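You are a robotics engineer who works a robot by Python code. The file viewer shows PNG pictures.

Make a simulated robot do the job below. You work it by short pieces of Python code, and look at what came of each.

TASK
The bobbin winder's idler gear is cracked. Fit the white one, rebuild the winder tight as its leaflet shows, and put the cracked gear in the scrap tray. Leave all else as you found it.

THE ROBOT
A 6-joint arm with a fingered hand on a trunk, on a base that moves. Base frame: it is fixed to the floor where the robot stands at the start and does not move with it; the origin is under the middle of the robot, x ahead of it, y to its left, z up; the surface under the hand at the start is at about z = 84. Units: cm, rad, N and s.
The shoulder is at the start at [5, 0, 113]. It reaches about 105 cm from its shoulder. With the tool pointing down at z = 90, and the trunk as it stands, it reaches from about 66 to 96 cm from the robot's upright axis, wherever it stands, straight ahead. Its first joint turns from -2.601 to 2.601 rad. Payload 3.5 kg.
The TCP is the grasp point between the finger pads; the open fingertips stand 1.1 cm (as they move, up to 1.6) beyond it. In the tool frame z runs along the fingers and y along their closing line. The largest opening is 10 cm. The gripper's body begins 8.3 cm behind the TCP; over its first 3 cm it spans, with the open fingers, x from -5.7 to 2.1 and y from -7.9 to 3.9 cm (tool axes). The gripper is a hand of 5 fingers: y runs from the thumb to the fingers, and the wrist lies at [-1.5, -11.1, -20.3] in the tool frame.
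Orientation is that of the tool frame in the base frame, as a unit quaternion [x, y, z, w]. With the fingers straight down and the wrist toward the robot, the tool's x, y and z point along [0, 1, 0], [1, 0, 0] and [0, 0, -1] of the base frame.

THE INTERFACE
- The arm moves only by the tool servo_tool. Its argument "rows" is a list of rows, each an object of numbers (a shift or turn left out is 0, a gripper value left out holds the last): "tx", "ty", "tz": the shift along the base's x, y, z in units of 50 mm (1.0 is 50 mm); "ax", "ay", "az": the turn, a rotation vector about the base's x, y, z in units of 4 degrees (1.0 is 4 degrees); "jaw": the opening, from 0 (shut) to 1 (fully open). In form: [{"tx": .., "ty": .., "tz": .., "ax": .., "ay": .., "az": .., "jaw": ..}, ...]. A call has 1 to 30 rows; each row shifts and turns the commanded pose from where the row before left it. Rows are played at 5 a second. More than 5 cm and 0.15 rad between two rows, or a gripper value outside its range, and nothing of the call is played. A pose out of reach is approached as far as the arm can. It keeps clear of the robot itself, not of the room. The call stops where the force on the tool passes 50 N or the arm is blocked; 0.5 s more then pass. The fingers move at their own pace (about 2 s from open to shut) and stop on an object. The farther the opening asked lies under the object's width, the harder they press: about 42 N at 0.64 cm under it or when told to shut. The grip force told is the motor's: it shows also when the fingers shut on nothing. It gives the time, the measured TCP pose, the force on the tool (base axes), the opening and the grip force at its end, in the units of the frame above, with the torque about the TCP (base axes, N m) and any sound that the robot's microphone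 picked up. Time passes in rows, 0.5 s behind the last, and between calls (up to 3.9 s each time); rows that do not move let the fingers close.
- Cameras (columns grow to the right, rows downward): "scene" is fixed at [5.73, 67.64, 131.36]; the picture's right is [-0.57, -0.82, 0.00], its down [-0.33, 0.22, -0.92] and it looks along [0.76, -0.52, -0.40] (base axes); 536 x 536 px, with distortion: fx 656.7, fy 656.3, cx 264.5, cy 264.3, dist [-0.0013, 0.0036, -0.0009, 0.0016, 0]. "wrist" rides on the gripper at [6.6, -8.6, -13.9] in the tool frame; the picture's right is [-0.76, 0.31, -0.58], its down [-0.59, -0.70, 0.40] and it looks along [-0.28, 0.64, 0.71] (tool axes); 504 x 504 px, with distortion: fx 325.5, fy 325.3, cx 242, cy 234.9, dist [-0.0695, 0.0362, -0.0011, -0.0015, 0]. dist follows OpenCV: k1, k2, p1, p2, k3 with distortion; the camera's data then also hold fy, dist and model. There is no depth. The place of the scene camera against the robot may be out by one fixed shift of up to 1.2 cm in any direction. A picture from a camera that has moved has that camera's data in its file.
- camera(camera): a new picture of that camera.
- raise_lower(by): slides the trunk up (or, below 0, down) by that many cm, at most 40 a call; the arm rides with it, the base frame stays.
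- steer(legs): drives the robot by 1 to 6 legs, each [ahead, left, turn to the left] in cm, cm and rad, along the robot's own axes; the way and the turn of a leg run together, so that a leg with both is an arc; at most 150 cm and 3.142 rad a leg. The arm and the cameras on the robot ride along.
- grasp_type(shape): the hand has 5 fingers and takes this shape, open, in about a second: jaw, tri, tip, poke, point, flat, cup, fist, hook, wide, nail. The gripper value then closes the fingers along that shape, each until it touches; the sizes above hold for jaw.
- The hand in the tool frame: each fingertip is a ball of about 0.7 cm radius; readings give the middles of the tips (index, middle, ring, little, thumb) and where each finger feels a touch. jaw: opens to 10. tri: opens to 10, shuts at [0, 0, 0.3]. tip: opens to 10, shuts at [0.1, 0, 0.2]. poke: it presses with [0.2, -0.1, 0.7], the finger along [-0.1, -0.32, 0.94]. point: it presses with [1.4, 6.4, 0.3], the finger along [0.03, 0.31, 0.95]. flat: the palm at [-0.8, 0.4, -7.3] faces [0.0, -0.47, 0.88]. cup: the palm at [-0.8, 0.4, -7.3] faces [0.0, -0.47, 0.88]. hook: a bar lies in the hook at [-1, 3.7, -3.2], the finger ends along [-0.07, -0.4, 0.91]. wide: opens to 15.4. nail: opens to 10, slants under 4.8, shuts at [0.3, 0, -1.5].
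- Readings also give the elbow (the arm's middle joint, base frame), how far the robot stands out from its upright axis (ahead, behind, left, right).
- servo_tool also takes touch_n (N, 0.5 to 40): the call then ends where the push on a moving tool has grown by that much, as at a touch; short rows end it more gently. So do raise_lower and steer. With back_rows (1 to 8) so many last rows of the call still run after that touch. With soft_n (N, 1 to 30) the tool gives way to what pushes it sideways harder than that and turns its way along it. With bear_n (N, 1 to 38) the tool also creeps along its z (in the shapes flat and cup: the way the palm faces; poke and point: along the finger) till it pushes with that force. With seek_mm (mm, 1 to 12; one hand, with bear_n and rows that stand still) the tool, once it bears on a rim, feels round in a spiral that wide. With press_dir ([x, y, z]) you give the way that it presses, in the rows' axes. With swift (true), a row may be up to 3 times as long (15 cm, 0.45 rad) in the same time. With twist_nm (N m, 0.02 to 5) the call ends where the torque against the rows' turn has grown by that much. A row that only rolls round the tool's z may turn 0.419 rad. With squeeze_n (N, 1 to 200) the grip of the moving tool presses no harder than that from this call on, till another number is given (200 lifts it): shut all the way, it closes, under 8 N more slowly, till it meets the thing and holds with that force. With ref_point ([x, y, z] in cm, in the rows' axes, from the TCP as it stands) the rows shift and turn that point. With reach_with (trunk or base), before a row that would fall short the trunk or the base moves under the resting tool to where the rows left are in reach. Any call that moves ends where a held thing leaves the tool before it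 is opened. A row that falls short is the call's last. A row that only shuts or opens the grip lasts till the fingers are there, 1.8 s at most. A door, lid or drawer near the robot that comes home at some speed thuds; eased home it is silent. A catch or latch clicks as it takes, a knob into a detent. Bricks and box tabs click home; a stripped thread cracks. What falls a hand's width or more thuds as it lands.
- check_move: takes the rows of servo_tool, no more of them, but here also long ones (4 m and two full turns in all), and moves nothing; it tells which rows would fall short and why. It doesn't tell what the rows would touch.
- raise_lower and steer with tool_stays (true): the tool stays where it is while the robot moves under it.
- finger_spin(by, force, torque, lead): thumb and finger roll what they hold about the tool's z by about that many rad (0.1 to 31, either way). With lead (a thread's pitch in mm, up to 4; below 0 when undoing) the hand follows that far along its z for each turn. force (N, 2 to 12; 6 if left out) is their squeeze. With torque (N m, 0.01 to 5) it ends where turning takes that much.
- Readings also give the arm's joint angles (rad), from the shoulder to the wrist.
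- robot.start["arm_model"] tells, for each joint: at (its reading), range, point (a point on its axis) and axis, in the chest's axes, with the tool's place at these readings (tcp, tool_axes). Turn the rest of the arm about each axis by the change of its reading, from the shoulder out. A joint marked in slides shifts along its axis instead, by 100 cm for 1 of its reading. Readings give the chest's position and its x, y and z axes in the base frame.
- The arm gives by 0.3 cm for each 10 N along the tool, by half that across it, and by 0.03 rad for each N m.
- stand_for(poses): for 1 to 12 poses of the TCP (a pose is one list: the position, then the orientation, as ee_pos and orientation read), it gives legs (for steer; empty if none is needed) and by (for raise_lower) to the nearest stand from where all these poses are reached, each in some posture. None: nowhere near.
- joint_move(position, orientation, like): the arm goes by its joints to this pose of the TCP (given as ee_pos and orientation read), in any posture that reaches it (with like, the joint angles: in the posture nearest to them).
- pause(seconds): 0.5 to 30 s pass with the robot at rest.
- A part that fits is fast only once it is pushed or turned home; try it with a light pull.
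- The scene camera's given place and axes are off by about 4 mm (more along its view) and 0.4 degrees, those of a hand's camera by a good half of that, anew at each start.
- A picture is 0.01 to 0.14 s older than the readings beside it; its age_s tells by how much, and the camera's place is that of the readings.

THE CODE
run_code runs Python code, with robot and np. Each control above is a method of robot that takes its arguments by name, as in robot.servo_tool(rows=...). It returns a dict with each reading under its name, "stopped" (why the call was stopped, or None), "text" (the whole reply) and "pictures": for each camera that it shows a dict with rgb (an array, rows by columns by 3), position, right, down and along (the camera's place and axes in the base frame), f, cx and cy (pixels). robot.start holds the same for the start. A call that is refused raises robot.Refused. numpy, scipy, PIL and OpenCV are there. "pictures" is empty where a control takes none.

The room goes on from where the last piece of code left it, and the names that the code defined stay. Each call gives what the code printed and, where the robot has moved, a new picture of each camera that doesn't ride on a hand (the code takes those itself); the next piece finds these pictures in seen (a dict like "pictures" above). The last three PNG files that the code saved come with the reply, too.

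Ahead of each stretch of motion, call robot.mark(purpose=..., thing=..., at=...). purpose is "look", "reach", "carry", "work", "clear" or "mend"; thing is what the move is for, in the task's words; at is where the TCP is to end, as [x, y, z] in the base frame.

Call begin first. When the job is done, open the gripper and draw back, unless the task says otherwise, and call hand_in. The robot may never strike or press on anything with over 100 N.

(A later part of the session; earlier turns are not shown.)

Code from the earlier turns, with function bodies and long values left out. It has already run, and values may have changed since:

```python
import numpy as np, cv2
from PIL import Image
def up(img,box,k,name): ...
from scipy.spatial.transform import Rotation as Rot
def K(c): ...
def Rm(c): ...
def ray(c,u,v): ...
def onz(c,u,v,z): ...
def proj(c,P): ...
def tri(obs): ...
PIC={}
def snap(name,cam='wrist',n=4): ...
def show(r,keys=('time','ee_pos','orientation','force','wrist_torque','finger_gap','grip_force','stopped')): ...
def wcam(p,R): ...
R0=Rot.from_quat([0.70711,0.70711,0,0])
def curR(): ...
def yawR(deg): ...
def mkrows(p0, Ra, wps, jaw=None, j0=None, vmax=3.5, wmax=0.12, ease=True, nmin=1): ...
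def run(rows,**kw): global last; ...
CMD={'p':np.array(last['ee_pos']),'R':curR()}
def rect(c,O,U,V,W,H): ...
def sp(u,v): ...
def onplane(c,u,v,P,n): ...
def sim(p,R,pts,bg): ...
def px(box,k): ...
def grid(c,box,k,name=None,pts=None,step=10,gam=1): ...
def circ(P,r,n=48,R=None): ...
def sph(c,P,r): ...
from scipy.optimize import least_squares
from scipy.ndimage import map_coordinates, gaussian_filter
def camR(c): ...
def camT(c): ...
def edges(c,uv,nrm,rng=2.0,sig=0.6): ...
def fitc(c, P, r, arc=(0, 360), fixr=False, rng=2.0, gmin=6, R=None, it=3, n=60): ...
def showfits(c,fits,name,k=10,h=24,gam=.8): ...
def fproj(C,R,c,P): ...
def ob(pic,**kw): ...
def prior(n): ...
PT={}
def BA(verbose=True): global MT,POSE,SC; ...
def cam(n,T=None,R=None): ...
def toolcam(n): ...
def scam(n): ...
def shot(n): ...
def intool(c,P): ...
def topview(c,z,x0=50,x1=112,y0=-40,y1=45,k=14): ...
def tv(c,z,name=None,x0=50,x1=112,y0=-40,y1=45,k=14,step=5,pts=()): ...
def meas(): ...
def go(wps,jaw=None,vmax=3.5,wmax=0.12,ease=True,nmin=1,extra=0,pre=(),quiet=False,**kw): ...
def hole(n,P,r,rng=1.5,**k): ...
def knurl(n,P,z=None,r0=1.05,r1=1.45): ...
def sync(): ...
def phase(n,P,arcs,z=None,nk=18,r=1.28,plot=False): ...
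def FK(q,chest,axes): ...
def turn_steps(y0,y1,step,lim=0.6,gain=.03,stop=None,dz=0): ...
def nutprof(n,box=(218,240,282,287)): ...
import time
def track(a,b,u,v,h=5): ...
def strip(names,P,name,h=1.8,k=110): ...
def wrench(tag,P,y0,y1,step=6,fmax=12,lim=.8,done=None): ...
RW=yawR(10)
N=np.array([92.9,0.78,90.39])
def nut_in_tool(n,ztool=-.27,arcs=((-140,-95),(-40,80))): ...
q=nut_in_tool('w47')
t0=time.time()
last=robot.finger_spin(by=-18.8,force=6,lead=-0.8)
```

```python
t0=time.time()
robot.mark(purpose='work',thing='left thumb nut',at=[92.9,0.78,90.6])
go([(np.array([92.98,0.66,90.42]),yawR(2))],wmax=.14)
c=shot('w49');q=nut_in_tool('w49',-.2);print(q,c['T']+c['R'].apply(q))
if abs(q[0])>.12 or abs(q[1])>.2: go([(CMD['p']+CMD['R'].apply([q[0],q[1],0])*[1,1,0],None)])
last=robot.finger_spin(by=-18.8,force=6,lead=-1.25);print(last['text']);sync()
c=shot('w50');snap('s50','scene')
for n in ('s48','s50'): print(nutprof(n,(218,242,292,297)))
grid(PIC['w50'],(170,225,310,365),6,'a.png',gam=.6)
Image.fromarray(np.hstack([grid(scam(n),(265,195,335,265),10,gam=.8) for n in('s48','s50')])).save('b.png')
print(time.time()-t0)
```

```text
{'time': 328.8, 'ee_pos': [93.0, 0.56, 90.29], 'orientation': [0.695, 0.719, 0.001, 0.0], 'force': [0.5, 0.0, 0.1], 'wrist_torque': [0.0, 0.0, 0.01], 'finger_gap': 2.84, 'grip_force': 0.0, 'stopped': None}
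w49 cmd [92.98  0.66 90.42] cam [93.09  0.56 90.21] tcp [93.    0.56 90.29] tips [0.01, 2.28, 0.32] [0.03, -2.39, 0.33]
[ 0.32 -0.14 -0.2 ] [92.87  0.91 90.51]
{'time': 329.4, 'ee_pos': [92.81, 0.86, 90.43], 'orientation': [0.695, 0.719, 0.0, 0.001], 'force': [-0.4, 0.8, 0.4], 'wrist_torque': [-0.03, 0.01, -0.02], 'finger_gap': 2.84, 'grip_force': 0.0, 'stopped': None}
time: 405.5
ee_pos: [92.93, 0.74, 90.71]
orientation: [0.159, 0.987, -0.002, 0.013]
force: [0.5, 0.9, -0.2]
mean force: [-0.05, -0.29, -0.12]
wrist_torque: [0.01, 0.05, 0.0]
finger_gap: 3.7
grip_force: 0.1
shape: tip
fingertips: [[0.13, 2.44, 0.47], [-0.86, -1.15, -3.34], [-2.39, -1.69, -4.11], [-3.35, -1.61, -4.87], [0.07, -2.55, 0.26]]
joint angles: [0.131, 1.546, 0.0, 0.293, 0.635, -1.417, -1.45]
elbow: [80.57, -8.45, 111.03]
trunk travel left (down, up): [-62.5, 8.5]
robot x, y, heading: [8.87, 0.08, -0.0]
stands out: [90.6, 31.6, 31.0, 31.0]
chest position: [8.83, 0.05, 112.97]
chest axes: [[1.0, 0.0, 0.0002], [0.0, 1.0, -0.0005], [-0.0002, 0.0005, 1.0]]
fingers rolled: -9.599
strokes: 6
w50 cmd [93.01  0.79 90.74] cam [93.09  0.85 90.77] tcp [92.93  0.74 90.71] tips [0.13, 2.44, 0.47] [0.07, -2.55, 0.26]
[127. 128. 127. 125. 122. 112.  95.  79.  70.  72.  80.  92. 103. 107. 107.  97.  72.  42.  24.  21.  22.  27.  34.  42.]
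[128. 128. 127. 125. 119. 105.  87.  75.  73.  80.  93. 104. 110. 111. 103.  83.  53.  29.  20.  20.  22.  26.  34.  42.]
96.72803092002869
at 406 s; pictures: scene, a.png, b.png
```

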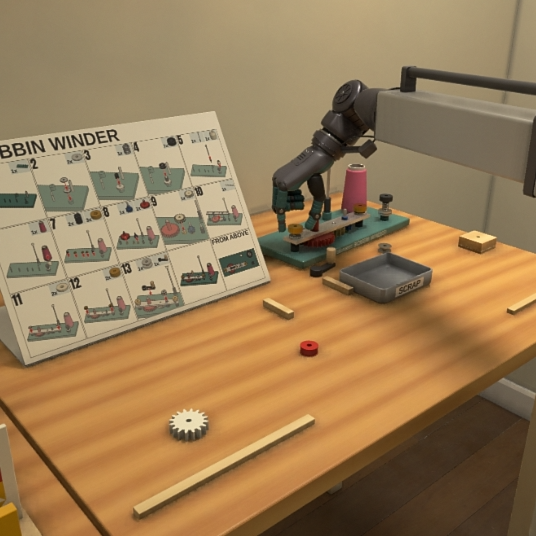

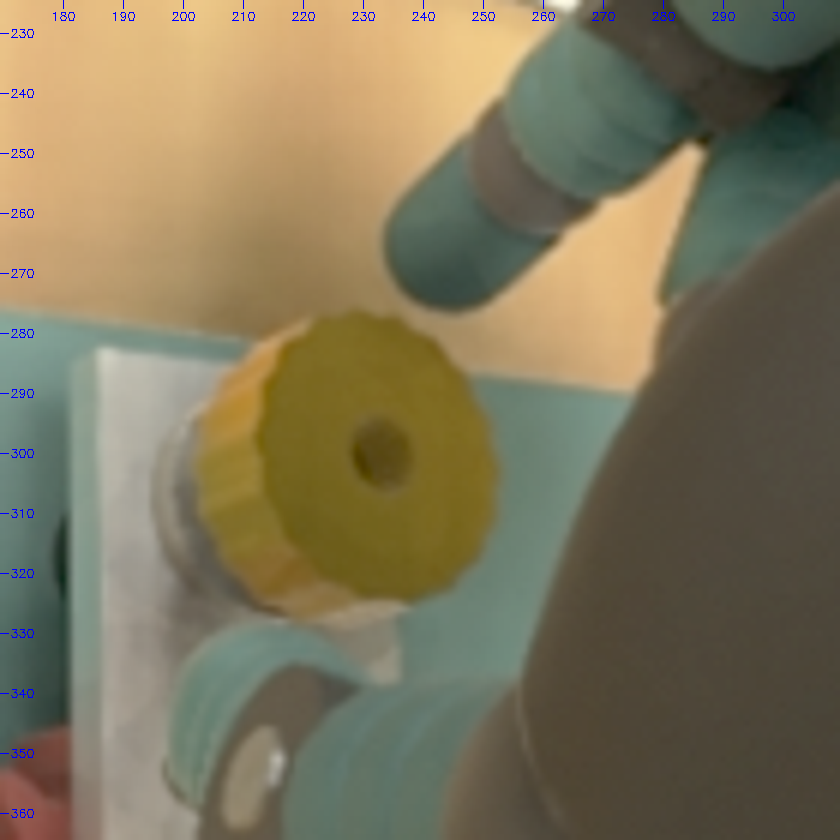

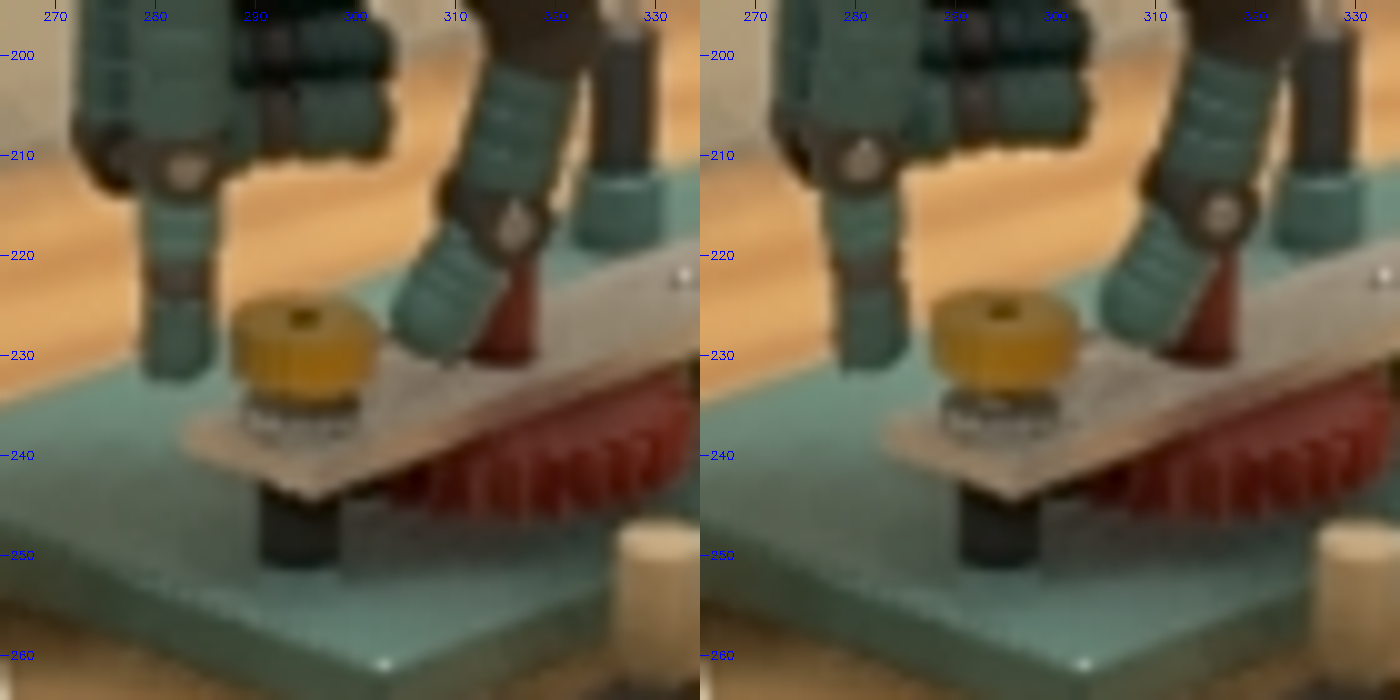

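```python
t0=time.time()
STD=('time','ee_pos','orientation','force','mean force','wrist_torque','finger_gap','grip_force','shape','fingertips','joint angles','elbow','trunk travel','robot x','stands out','chest','joints allow')
def extra(r): return [l for l in r['text'].split('\n') if not l.startswith(STD)]
def yaw(): return float(np.degrees((curR()*R0.inv()).as_rotvec()[2]))
def nutbot(n,box):
    p=nutprof(n,box);i=int(np.argmin(np.diff(p[8:])))+8;hi=p[max(i-4,0):i+1].max();lo=p[i:i+5].min();h=(hi+lo)/2
    for j in range(max(i-3,0),len(p)-1):
        if p[j]>=h>p[j+1]: return box[0]+j+(p[j]-h)/(p[j]-p[j+1])
BOXL=(212,242,292,297)
print([round(nutbot(n,BOXL),2) for n in ('s45','s46','s48','s50')])
go([(CMD['p']+[0,0,-.25],None)],quiet=True)
for k in range(2):
    last=robot.finger_spin(by=-18.8,force=6,lead=-0.8);sync();ex=extra(last)
    nm='s51_%d'%k;snap(nm,'scene');snap('w51_%d'%k)
    print(last['time'],last['ee_pos'],round(yaw()),last['finger_gap'],last['grip_force'],ex,last['stopped'],round(nutbot(nm,BOXL),2),nut_in_tool('w51_%d'%k,-.2))
    if len(ex)>2 or last['stopped']: break
grid(PIC['w51_%d'%k],(170,225,310,365),6,'a.png',gam=.6)
Image.fromarray(np.hstack([grid(scam(n),(265,195,335,265),10,gam=.8) for n in('s50',nm)])).save('b.png')
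print(time.time()-t0)
```

```text
[np.float64(235.4), np.float64(235.02), np.float64(234.27), np.float64(233.58)]
423.0 [92.93, 0.8, 91.04] 72 1.95 5.8 ['touch: [[0.07, 1.22, 0.27], -, -, -, [-0.1, -1.32, 0.35]]', 'fingers rolled: -2.094', 'strokes: 2', 'stopped: it has come off its thread and is still held'] it has come off its thread and is still held 230.6 [ 0.03 -0.11 -0.2 ]
26.062374114990234
at 423 s; pictures: scene, a.png, b.png
```

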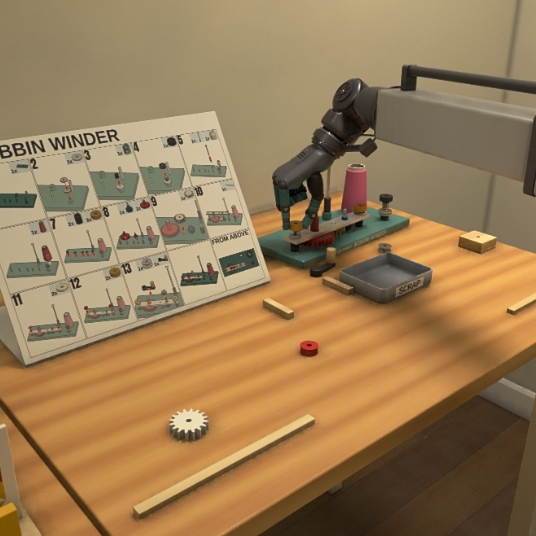

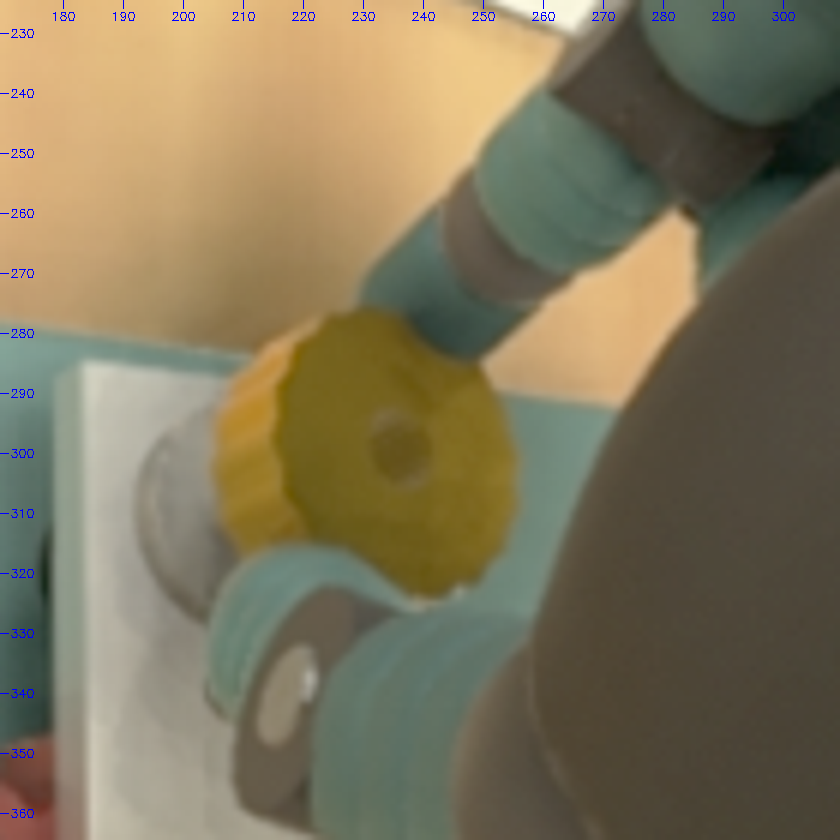

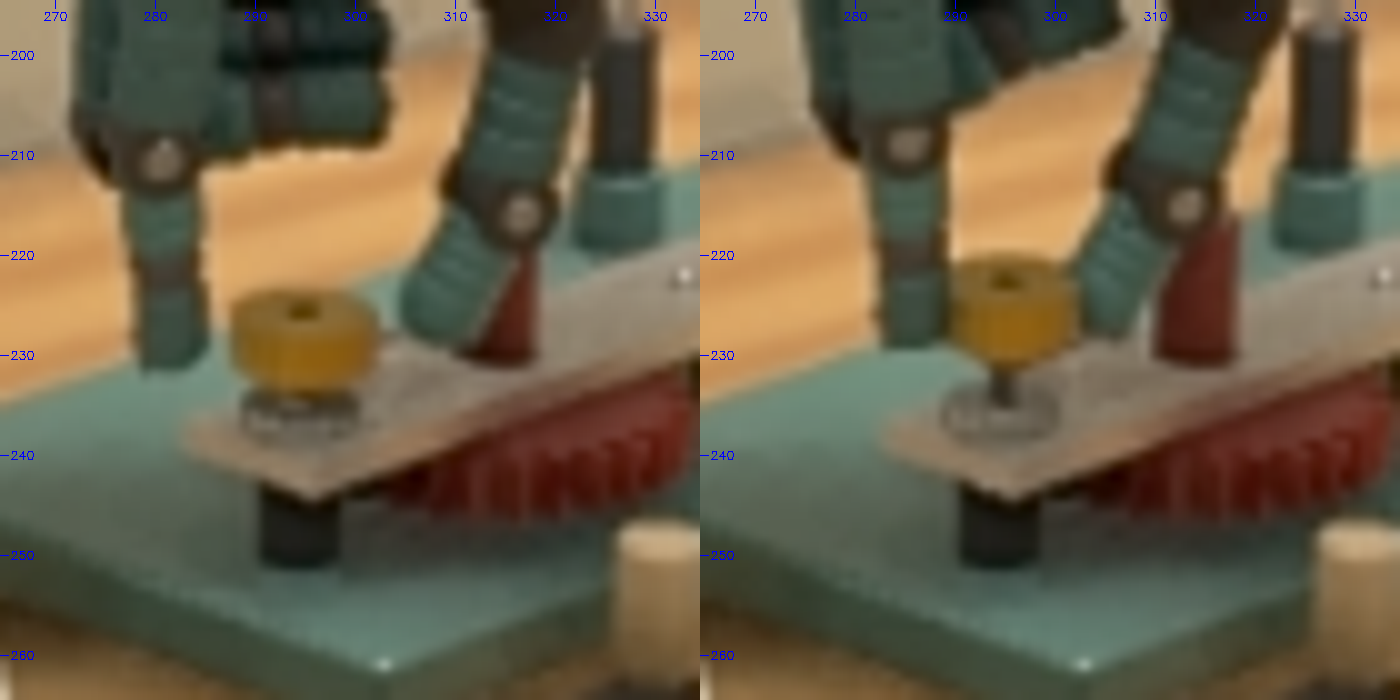

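```python
def setdown(xy,R,z0=85.7,z1=84.9,tn=2.0):
    r=go([((xy[0],xy[1],z1),R)],vmax=.08,ease=False,touch_n=tn,quiet=True);print('down',r['ee_pos'],r['force'],r['finger_gap'],r['stopped']);return r
p=CMD['p'].copy();RW=yawR(10)
robot.mark(purpose='carry',thing='left thumb nut',at=[85.2,-7.5,85.25])
go([(p+[0,0,1.3],None)],vmax=.5)
c=shot('w52');grid(c,(150,225,310,365),6,'a.png',gam=.6)
go([((91.5,0.3,93.6),yawR(50)),((87,-4.5,93.3),yawR(20)),((85.3,-7.3,89.5),RW),((85.2,-7.5,85.7),RW)],vmax=2.0,wmax=.14)
c=shot('w53');print(nut_in_tool('w53',-.2));up(c['rgb'],(0,0,504,504),2,'w.png')
```

```text
{'time': 424.2, 'ee_pos': [93.0, 0.9, 92.31], 'orientation': [0.157, 0.987, -0.001, 0.016], 'force': [1.2, -0.3, 0.4], 'wrist_torque': [0.03, 0.0, -0.01], 'finger_gap': 2.36, 'grip_force': 42.3, 'stopped': None}
touch: [[0.03, 2.02, 0.16], -, -, -, [-0.01, -0.41, 0.01]]
w52 cmd [93.    0.9  92.35] cam [92.97  0.84 92.16] tcp [93.    0.9  92.31] tips [0.07, 2.33, 0.38] [0.06, -0.85, 0.01]
{'time': 427.1, 'ee_pos': [85.38, -7.69, 85.58], 'orientation': [0.643, 0.766, 0.002, 0.0], 'force': [0.2, -0.1, -0.5], 'wrist_torque': [0.02, -0.02, 0.01], 'finger_gap': 2.37, 'grip_force': 41.7, 'stopped': None}
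touch: [[0.04, 1.98, 0.1], -, -, -, [-0.12, -0.37, -0.06]]
w53 cmd [85.2 -7.5 85.7] cam [85.44 -7.58 85.55] tcp [85.38 -7.69 85.58] tips [0.07, 2.39, 0.27] [0.01, -0.75, -0.03]
[-0.04  0.54 -0.2 ]
at 427 s; pictures: scene, a.png, w.png
```

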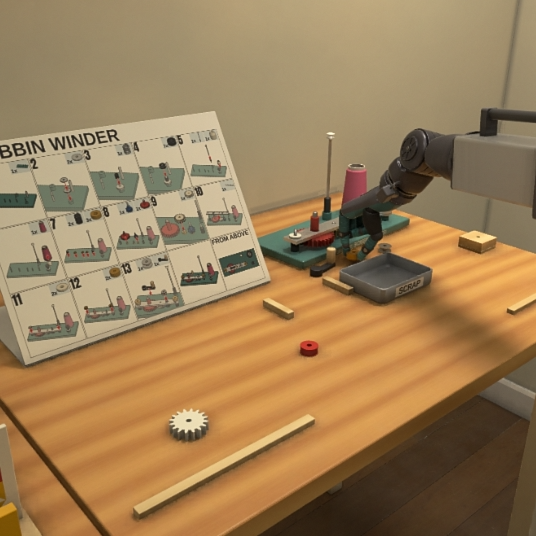

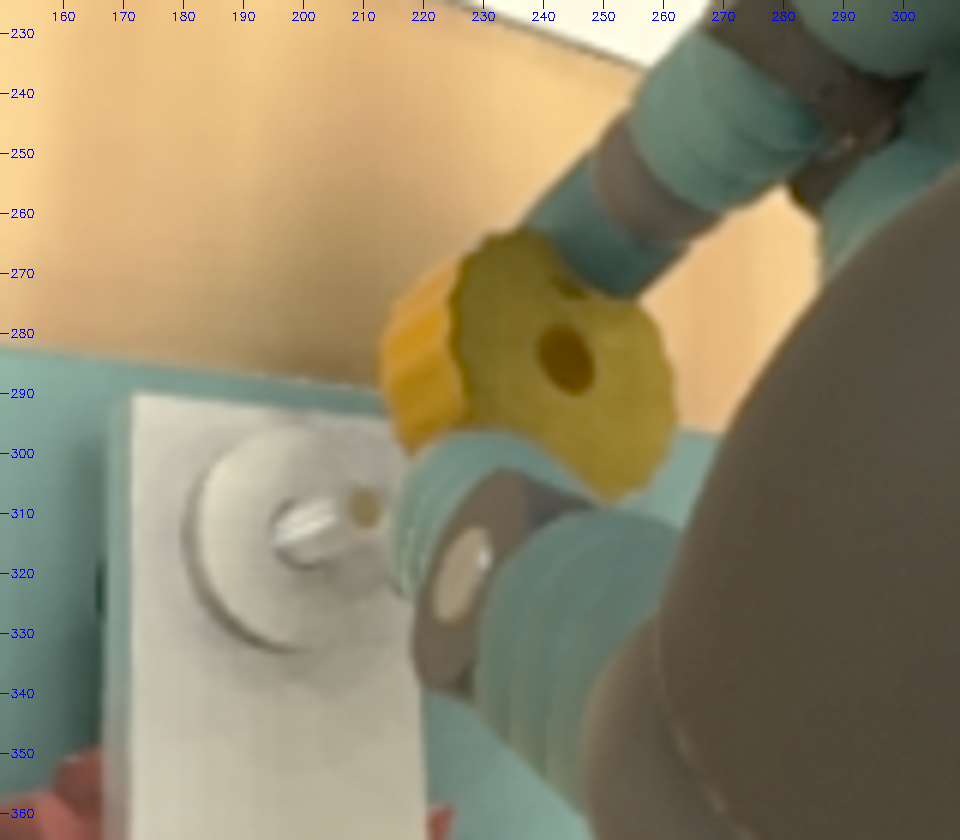

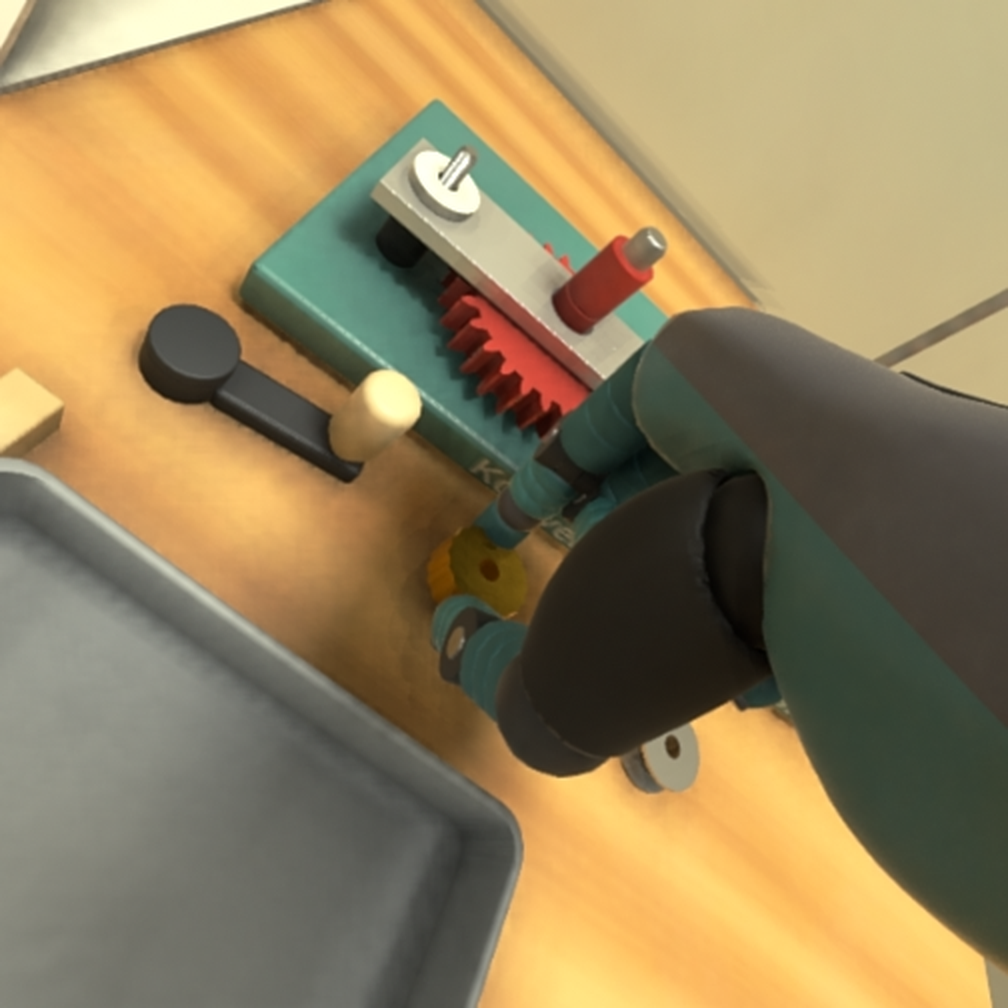

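```python
r=go([((85.2,-7.5,84.9),RW)],vmax=.08,ease=False,touch_n=2.0,squeeze_n=8)
c=shot('w54')
robot.mark(purpose='clear',thing='left thumb nut',at=[85.4,-7.5,88.5])
go([((85.4,-7.5,88.5),RW)],pre=[{'jaw':.42,'tx':.03},{'tx':-.03},{}],vmax=1.6)
c=shot('w55');up(c['rgb'],(0,0,504,504),2,'w.png');snap('s55','scene');grid(scam('s55'),(265,195,415,285),7,'b.png',gam=.8)
```

```text
{'time': 429.2, 'ee_pos': [85.16, -7.6, 85.24], 'orientation': [0.643, 0.766, 0.002, 0.0], 'force': [0.2, -0.2, -0.2], 'wrist_torque': [-0.02, 0.0, 0.04], 'finger_gap': 2.42, 'grip_force': 8.4, 'stopped': "stopped in row 8: the force on the tool changed by as much as was asked; the commanded pose now lies on the row's line, as far along as the tool got"}
touch: [[0.12, 1.12, 0.3], -, -, -, [-0.03, -1.32, 0.31]]
w54 cmd [85.2  -7.5  85.29] cam [85.18 -7.63 85.33] tcp [85.16 -7.6  85.24] tips [0.04, 1.57, 0.23] [0.01, -1.91, 0.28]
{'time': 431.0, 'ee_pos': [85.42, -7.71, 88.41], 'orientation': [0.643, 0.766, 0.003, 0.0], 'force': [-0.6, -0.8, -0.7], 'wrist_torque': [0.0, 0.0, 0.02], 'finger_gap': 3.51, 'grip_force': 0.0, 'stopped': None}
w55 cmd [85.4 -7.5 88.5] cam [85.45 -7.57 88.42] tcp [85.42 -7.71 88.41] tips [0.01, 2.77, 0.41] [-0.01, -2.89, 0.37]
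at 432 s; pictures: scene, w.png, b.png
```

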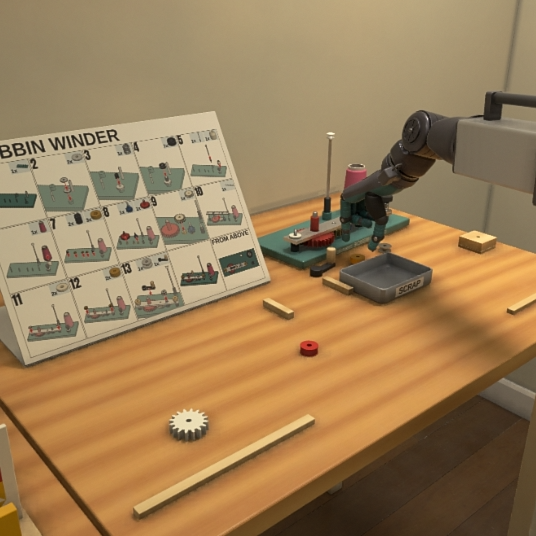

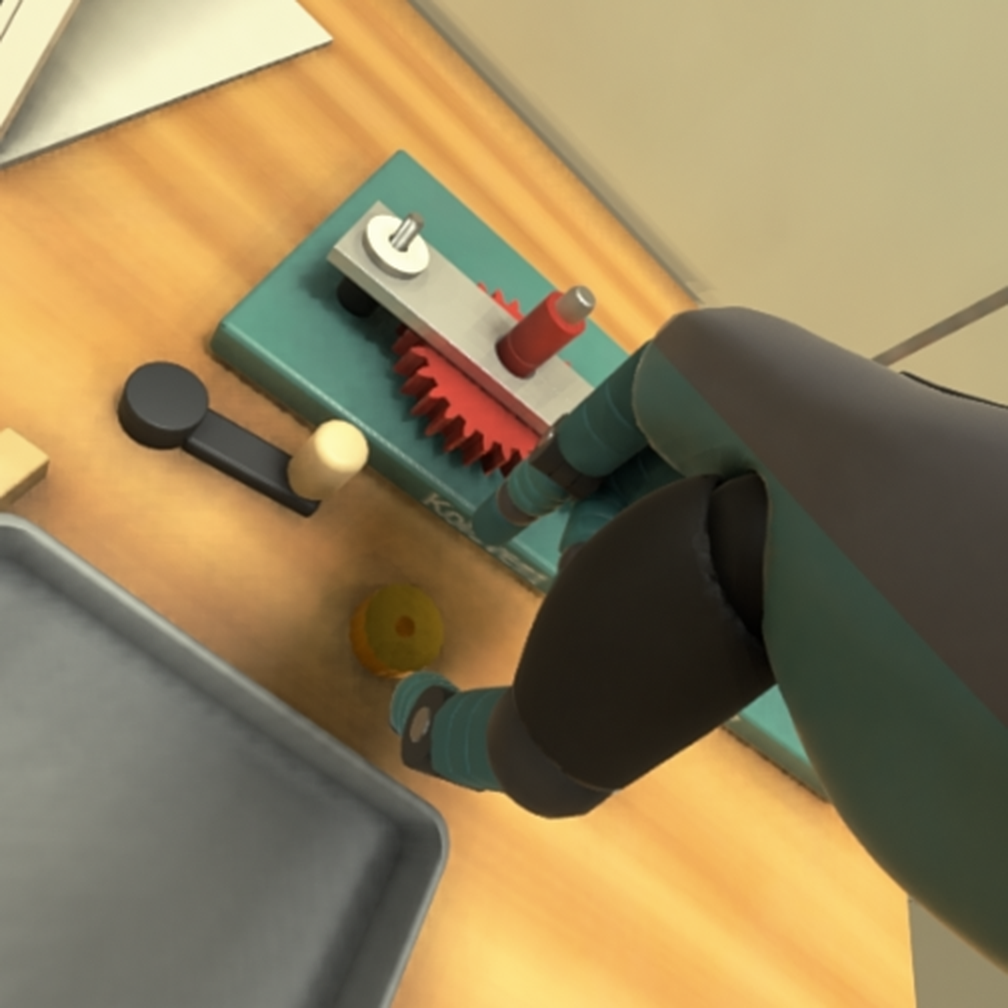

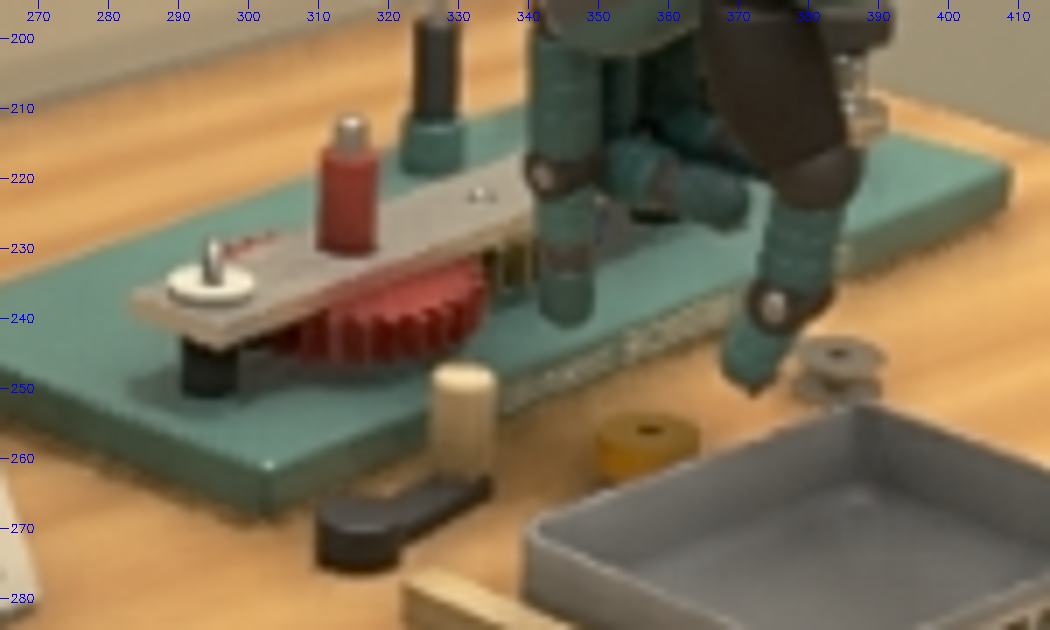

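```python
MODEL={k:v.copy() for k,v in PT.items()}
def Wp(P,w=None):
    w=WP if w is None else w;o=MODEL['idler']*[1,1,0]
    return Rot.from_euler('z',w[2],degrees=True).apply(np.array(P)-o)+o+[w[0],w[1],0]
a=np.array([92.9,0.8]);b=np.array([96.28,-24.9]);a0=MODEL['nutL'][:2];b0=MODEL['tens'][:2]
WP=least_squares(lambda w:np.r_[Wp(MODEL['nutL'],w)[:2]-a,Wp(MODEL['tens'],w)[:2]-b],[0,0,0]).x;print(WP,Wp(MODEL['nutR']))
NR=Wp(MODEL['nutR'])
robot.mark(purpose='reach',thing='right thumb nut',at=[NR[0],NR[1],90.05])
go([((86,-9,92),RW),((89,-13,95),yawR(0))],vmax=2.4)
c=shot('w56');up(c['rgb'],(0,0,504,504),2,'w.png')
last=robot.grasp_type(shape='tri')
go([((91.5,-15,95),yawR(-8)),((NR[0],NR[1],92.6),yawR(-25))],jaw=.34,vmax=1.3,wmax=.1)
c=shot('w57');grid(c,(110,200,310,400),5,'a.png',gam=.7,pts=[(proj(c,circ(NR,1.28)),)])
snap('s57','scene');grid(scam('s57'),(300,130,420,250),8,'b.png',gam=.8)
```

```text
[-1.21 -0.63  4.71] [ 96.26 -17.72  90.3 ]
{'time': 434.1, 'ee_pos': [88.99, -13.23, 95.21], 'orientation': [0.706, 0.708, 0.001, -0.001], 'force': [-0.4, -0.3, 0.0], 'wrist_torque': [0.0, -0.02, 0.02], 'finger_gap': 3.51, 'grip_force': 0.0, 'stopped': None}
w56 cmd [ 89. -13.  95.] cam [ 88.97 -13.31  95.18] tcp [ 88.99 -13.23  95.21] tips [0.01, 2.77, 0.41] [-0.01, -2.89, 0.37]
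{'time': 438.2, 'ee_pos': [96.34, -17.87, 92.6], 'orientation': [0.844, 0.537, 0.0, 0.001], 'force': [0.3, -0.9, 0.2], 'wrist_torque': [0.0, -0.03, -0.02], 'finger_gap': 3.39, 'grip_force': 0.2, 'stopped': None}
w57 cmd [ 96.26 -17.72  92.6 ] cam [ 96.36 -17.95  92.51] tcp [ 96.34 -17.87  92.6 ] tips [0.8, 2.45, 0.38] [-0.06, -2.42, 0.41]
at 438 s; pictures: scene, w.png, a.png, b.png
```

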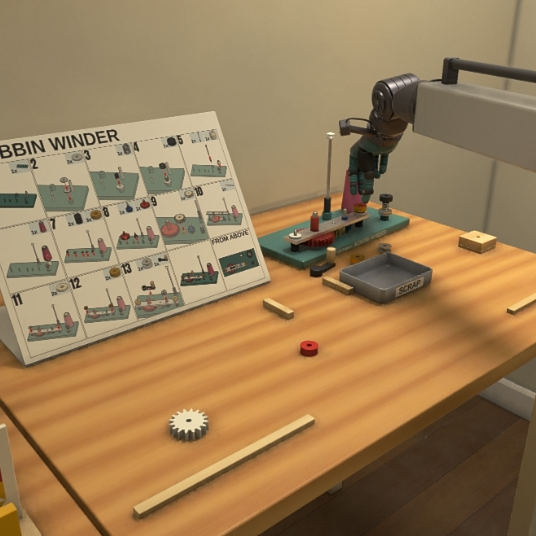

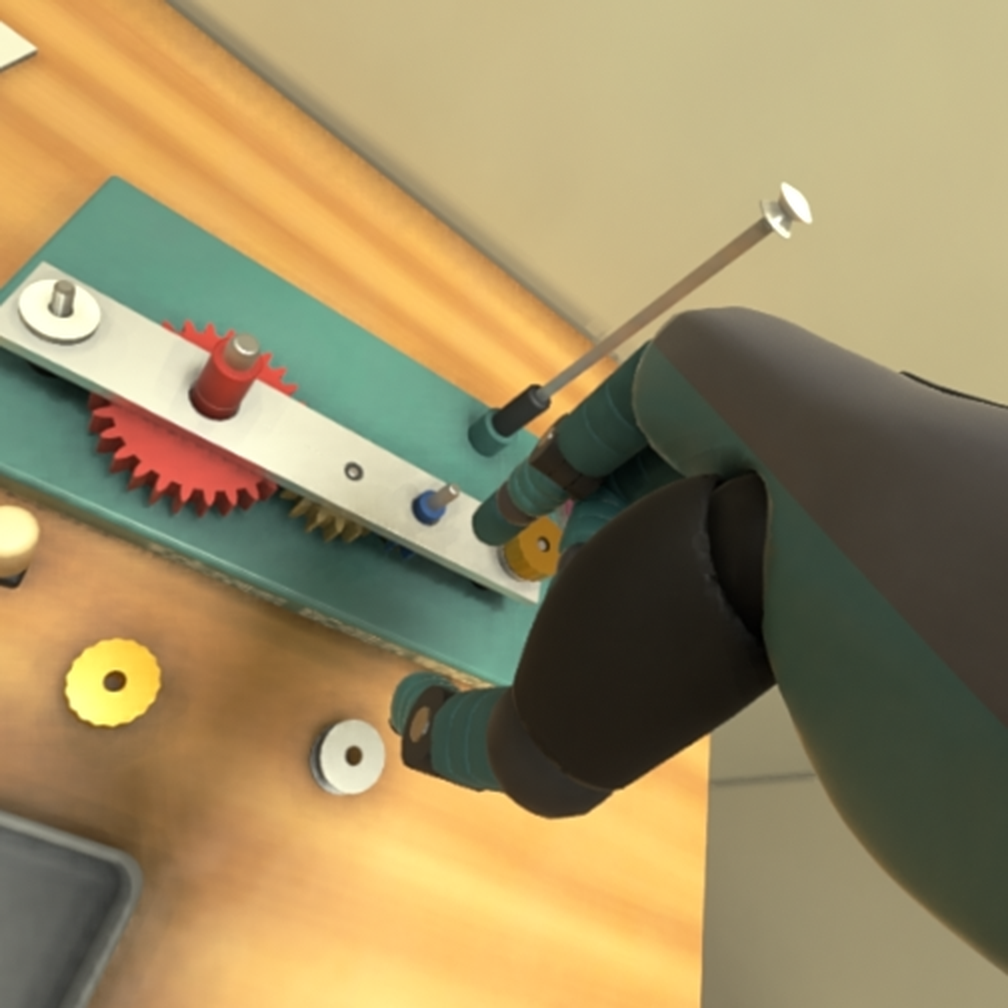

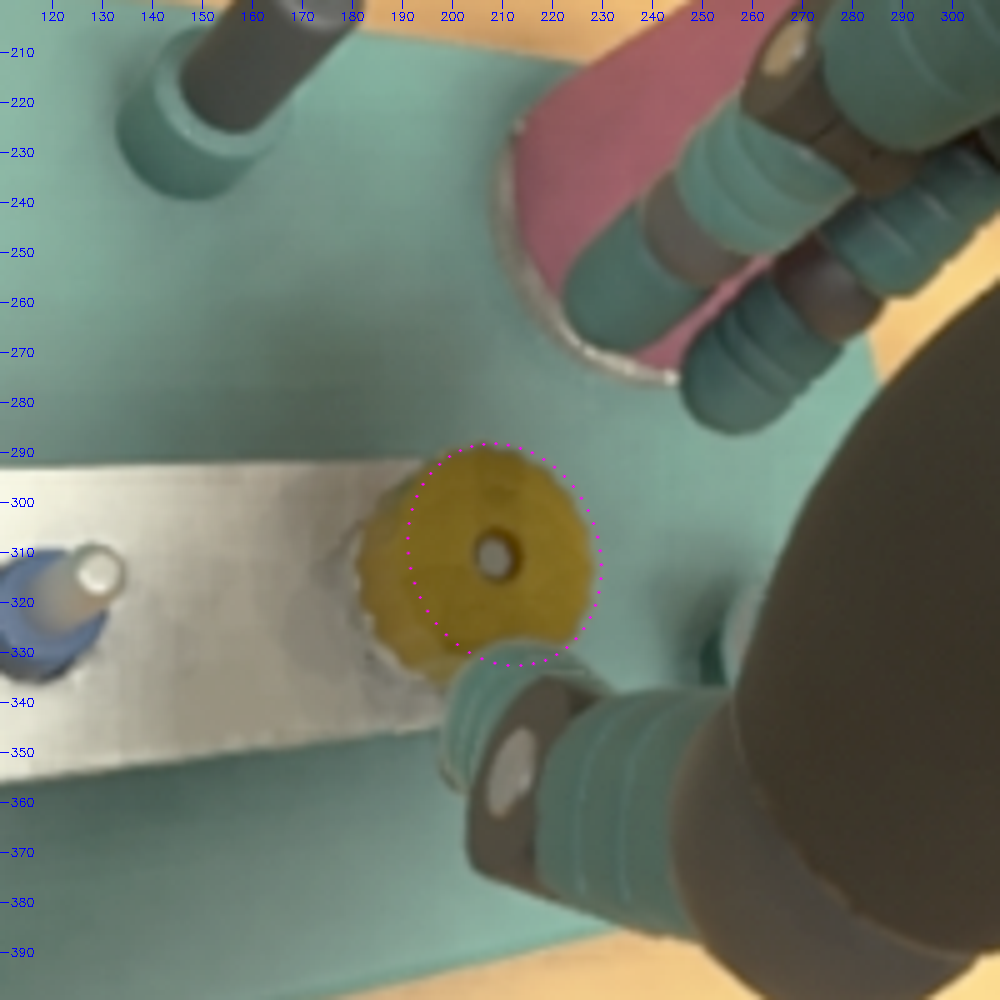

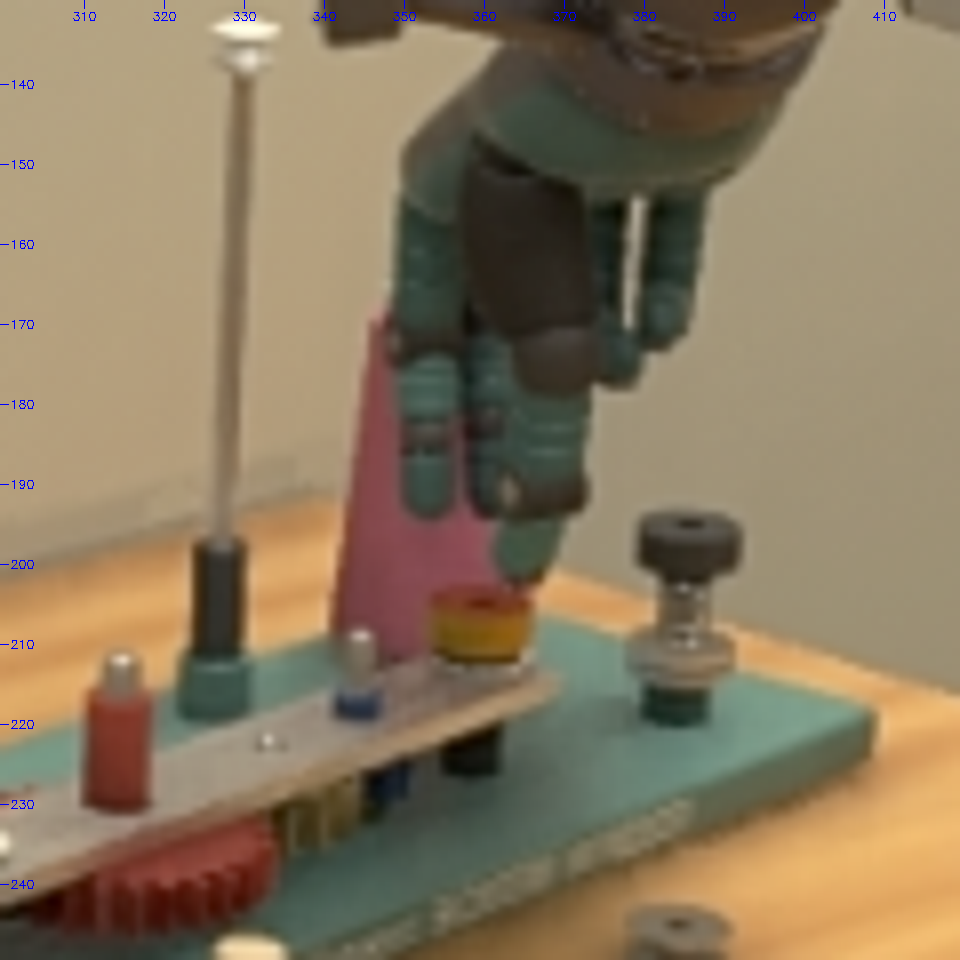

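```python
c=cam('w57');F=fitc(c,NR,1.28,rng=2.5,arc=(-150,40),fixr=True);q=intool(c,F['P']);print(F['P'],q)
d=CMD['R'].apply([q[0],q[1]-.15,0])*[1,1,0]
go([(np.r_[(CMD['p']+d)[:2],90.05],None)],vmax=.8,touch_n=4)
c=shot('w58');print(nut_in_tool('w58'));NR=F['P'].copy();print(np.round(phase('w58',NR,[(-110,-50),(40,110)])[:2],3))
print(robot.check_move(rows=[{'az':2.0}]*10)['text'])
print([l for l in last['text'].split('\n') if l.startswith('joints allow')])
```

```text
[ 96.21 -17.6   90.3 ] [ 0.18 -0.21  2.26]
{'time': 439.7, 'ee_pos': [95.97, -17.53, 89.93], 'orientation': [0.843, 0.538, 0.0, 0.002], 'force': [-0.7, -0.3, -0.3], 'wrist_torque': [-0.01, 0.04, 0.0], 'finger_gap': 3.39, 'grip_force': 0.1, 'stopped': None}
w58 cmd [ 96.01 -17.4   90.05] cam [ 96.07 -17.57  89.94] tcp [ 95.97 -17.53  89.93] tips [0.8, 2.45, 0.38] [-0.06, -2.42, 0.41]
[ 0.05  0.31 -0.27]
[-8.15  0.02]
every row is in reach
fingertips at the last pose, as now bent (base frame): [[96.8, -15.1, 89.6], [98.2, -16.1, 89.6], [97.0, -20.3, 94.1], [97.8, -20.7, 94.9], [94.6, -19.6, 89.7]]
["joints allow a turn about the tool's z of: [1.047, -1.396]"]
at 440 s; pictures: scene
```

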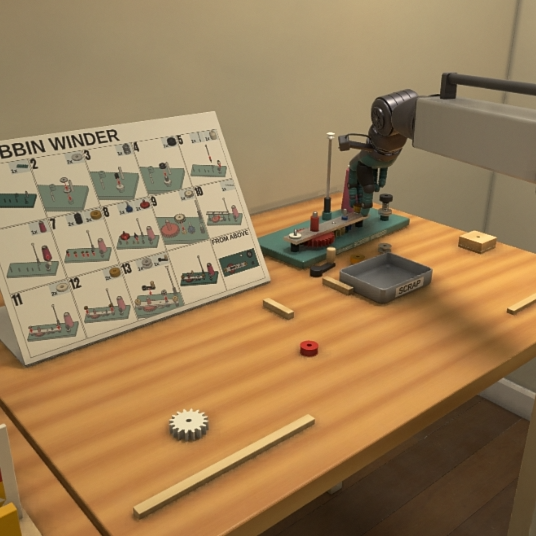

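```python
def wrench(tag,P,y0,y1,step=6,fmax=11,lim=.8,done=None,dz=0):
    names=[];n=int(round(abs(y1-y0)/step));d=np.zeros(3);tq=[]
    for k in range(1,n+1):
        y=y0+(y1-y0)*k/n;r=go([(CMD['p']+d+[0,0,dz],yawR(y))],ease=False,wmax=.14,quiet=True,twist_nm=lim)
        nm='%s_%d'%(tag,k);snap(nm,n=2);names.append(nm);T=(camT(PIC[nm])+PIC[nm]['tcp'])/2;q=curR().inv().apply(P-T);Ft=curR().inv().apply(r['force']);tq.append(r['wrist_torque'][2])
        ft=r['fingertips'];lag=ft[4][0]-q[0]
        print(round(y),T,'tq',tq[-1],'F',Ft,'nut',q[:2],'lag %.2f'%lag,'g',r['grip_force'],[ft[i][:2] for i in(0,1,4)],r['stopped'],r.get('heard',''))
        dx=np.clip(.6*q[0],-.12,.12) if abs(q[0])>.25 else 0
        if abs(Ft[0])>fmax and dx*Ft[0]<0: dx=0
        d=CMD['R'].apply([dx,0,0])*[1,1,0]
        if r['stopped'] or abs(lag)>.95 or abs(q[0])>.65 or np.linalg.norm(r['force'])>15 or min(ft[0][1],ft[1][1])-q[1]<.45 or (done and done(tq)): break
    return names,tq
robot.mark(purpose='work',thing='right thumb nut',at=CMD['p'].tolist())
r=run([{'jaw':0.0},{},{},{},{},{}],squeeze_n=200);show(r);print(r.get('touch'));snap('w59')
names,tq=wrench('w59',NR,-25,23,done=lambda t:max(np.abs(t))>.18 and abs(t[-1])<.08)
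strip(['w59']+names,NR,'a.png')
```

```text
{'time': 442.0, 'ee_pos': [95.98, -17.43, 89.91], 'orientation': [0.843, 0.539, 0.002, 0.002], 'force': [-1.8, 1.6, 1.2], 'wrist_torque': [-0.04, -0.05, 0.09], 'finger_gap': 1.38, 'grip_force': 42.1, 'stopped': None}
[[0.9, 1.14, 0.34], [-0.82, 1.41, 0.32], None, None, [-0.14, -0.76, 0.08]]
touch: [[0.75, 1.31, 0.31], [-0.82, 1.4, 0.26], -, -, [0.05, -0.82, 0.26]]
-19 [ 95.9  -17.46  89.98] tq 0.09 F [ 1.87 -2.23 -0.52] nut [-0.03  0.35] lag 0.07 g 41.7 [[0.95, 1.49], [-1.05, 1.7], [0.04, -1.21]] None 
touch: [[0.81, 1.31, 0.37], [-0.85, 1.33, 0.26], -, -, [0.19, -0.9, 0.23]]
-13 [ 95.9  -17.66  89.97] tq 0.05 F [-0.41 -4.42 -0.11] nut [0.12 0.29] lag 0.03 g 42.9 [[1.06, 1.55], [-1.03, 1.61], [0.15, -1.2]] None 
touch: [[0.82, 1.3, 0.34], [-0.79, 1.19, 0.25], -, -, [0.37, -0.8, 0.17]]
-7 [ 95.87 -17.78  89.9 ] tq -0.02 F [-5.78 -2.69 -0.19] nut [0.22 0.32] lag 0.25 g 42.2 [[1.09, 1.62], [-1.15, 1.47], [0.47, -1.14]] None 
touch: [[0.81, 1.32, 0.43], [-0.77, 1.06, 0.2], -, -, [0.51, -0.77, 0.23]]
-1 [ 95.94 -17.78  89.91] tq -0.09 F [-5.35 -2.81  0.01] nut [0.18 0.27] lag 0.30 g 42.4 [[1.03, 1.63], [-1.17, 1.25], [0.48, -1.19]] None 
touch: [[0.78, 1.36, 0.39], [-0.77, 0.98, 0.22], -, -, [0.5, -0.83, 0.18]]
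5 [ 95.94 -17.83  89.91] tq -0.22 F [-5.93 -3.51  0.39] nut [0.2  0.29] lag 0.41 g 42.1 [[0.91, 1.71], [-1.17, 1.25], [0.61, -1.13]] None 
touch: [[0.7, 1.42, 0.39], [-0.85, 1.12, 0.29], -, -, [0.45, -0.78, 0.16]]
11 [ 95.97 -17.93  89.93] tq -0.34 F [-5.94 -3.11  0.39] nut [0.28 0.3 ] lag 0.38 g 42.1 [[0.91, 1.71], [-1.07, 1.23], [0.66, -1.19]] None 
touch: [[0.69, 1.46, 0.33], [-0.79, 1.08, 0.11], -, -, [0.45, -0.86, 0.15]]
17 [ 96.04 -17.86  89.94] tq -0.3 F [-8.72 -5.07  0.12] nut [0.19 0.24] lag 0.43 g 41.8 [[0.91, 1.71], [-1.06, 1.34], [0.62, -1.23]] None 
touch: [[0.64, 1.4, 0.45], [-0.86, 1.04, 0.19], -, -, [0.48, -0.71, 0.17]]
23 [ 95.97 -17.91  89.88] tq -0.26 F [-8.59 -6.17  0.48] nut [0.19 0.34] lag 0.43 g 41.5 [[0.91, 1.71], [-1.06, 1.34], [0.62, -1.23]] None
at 447 s; pictures: scene, a.png
```

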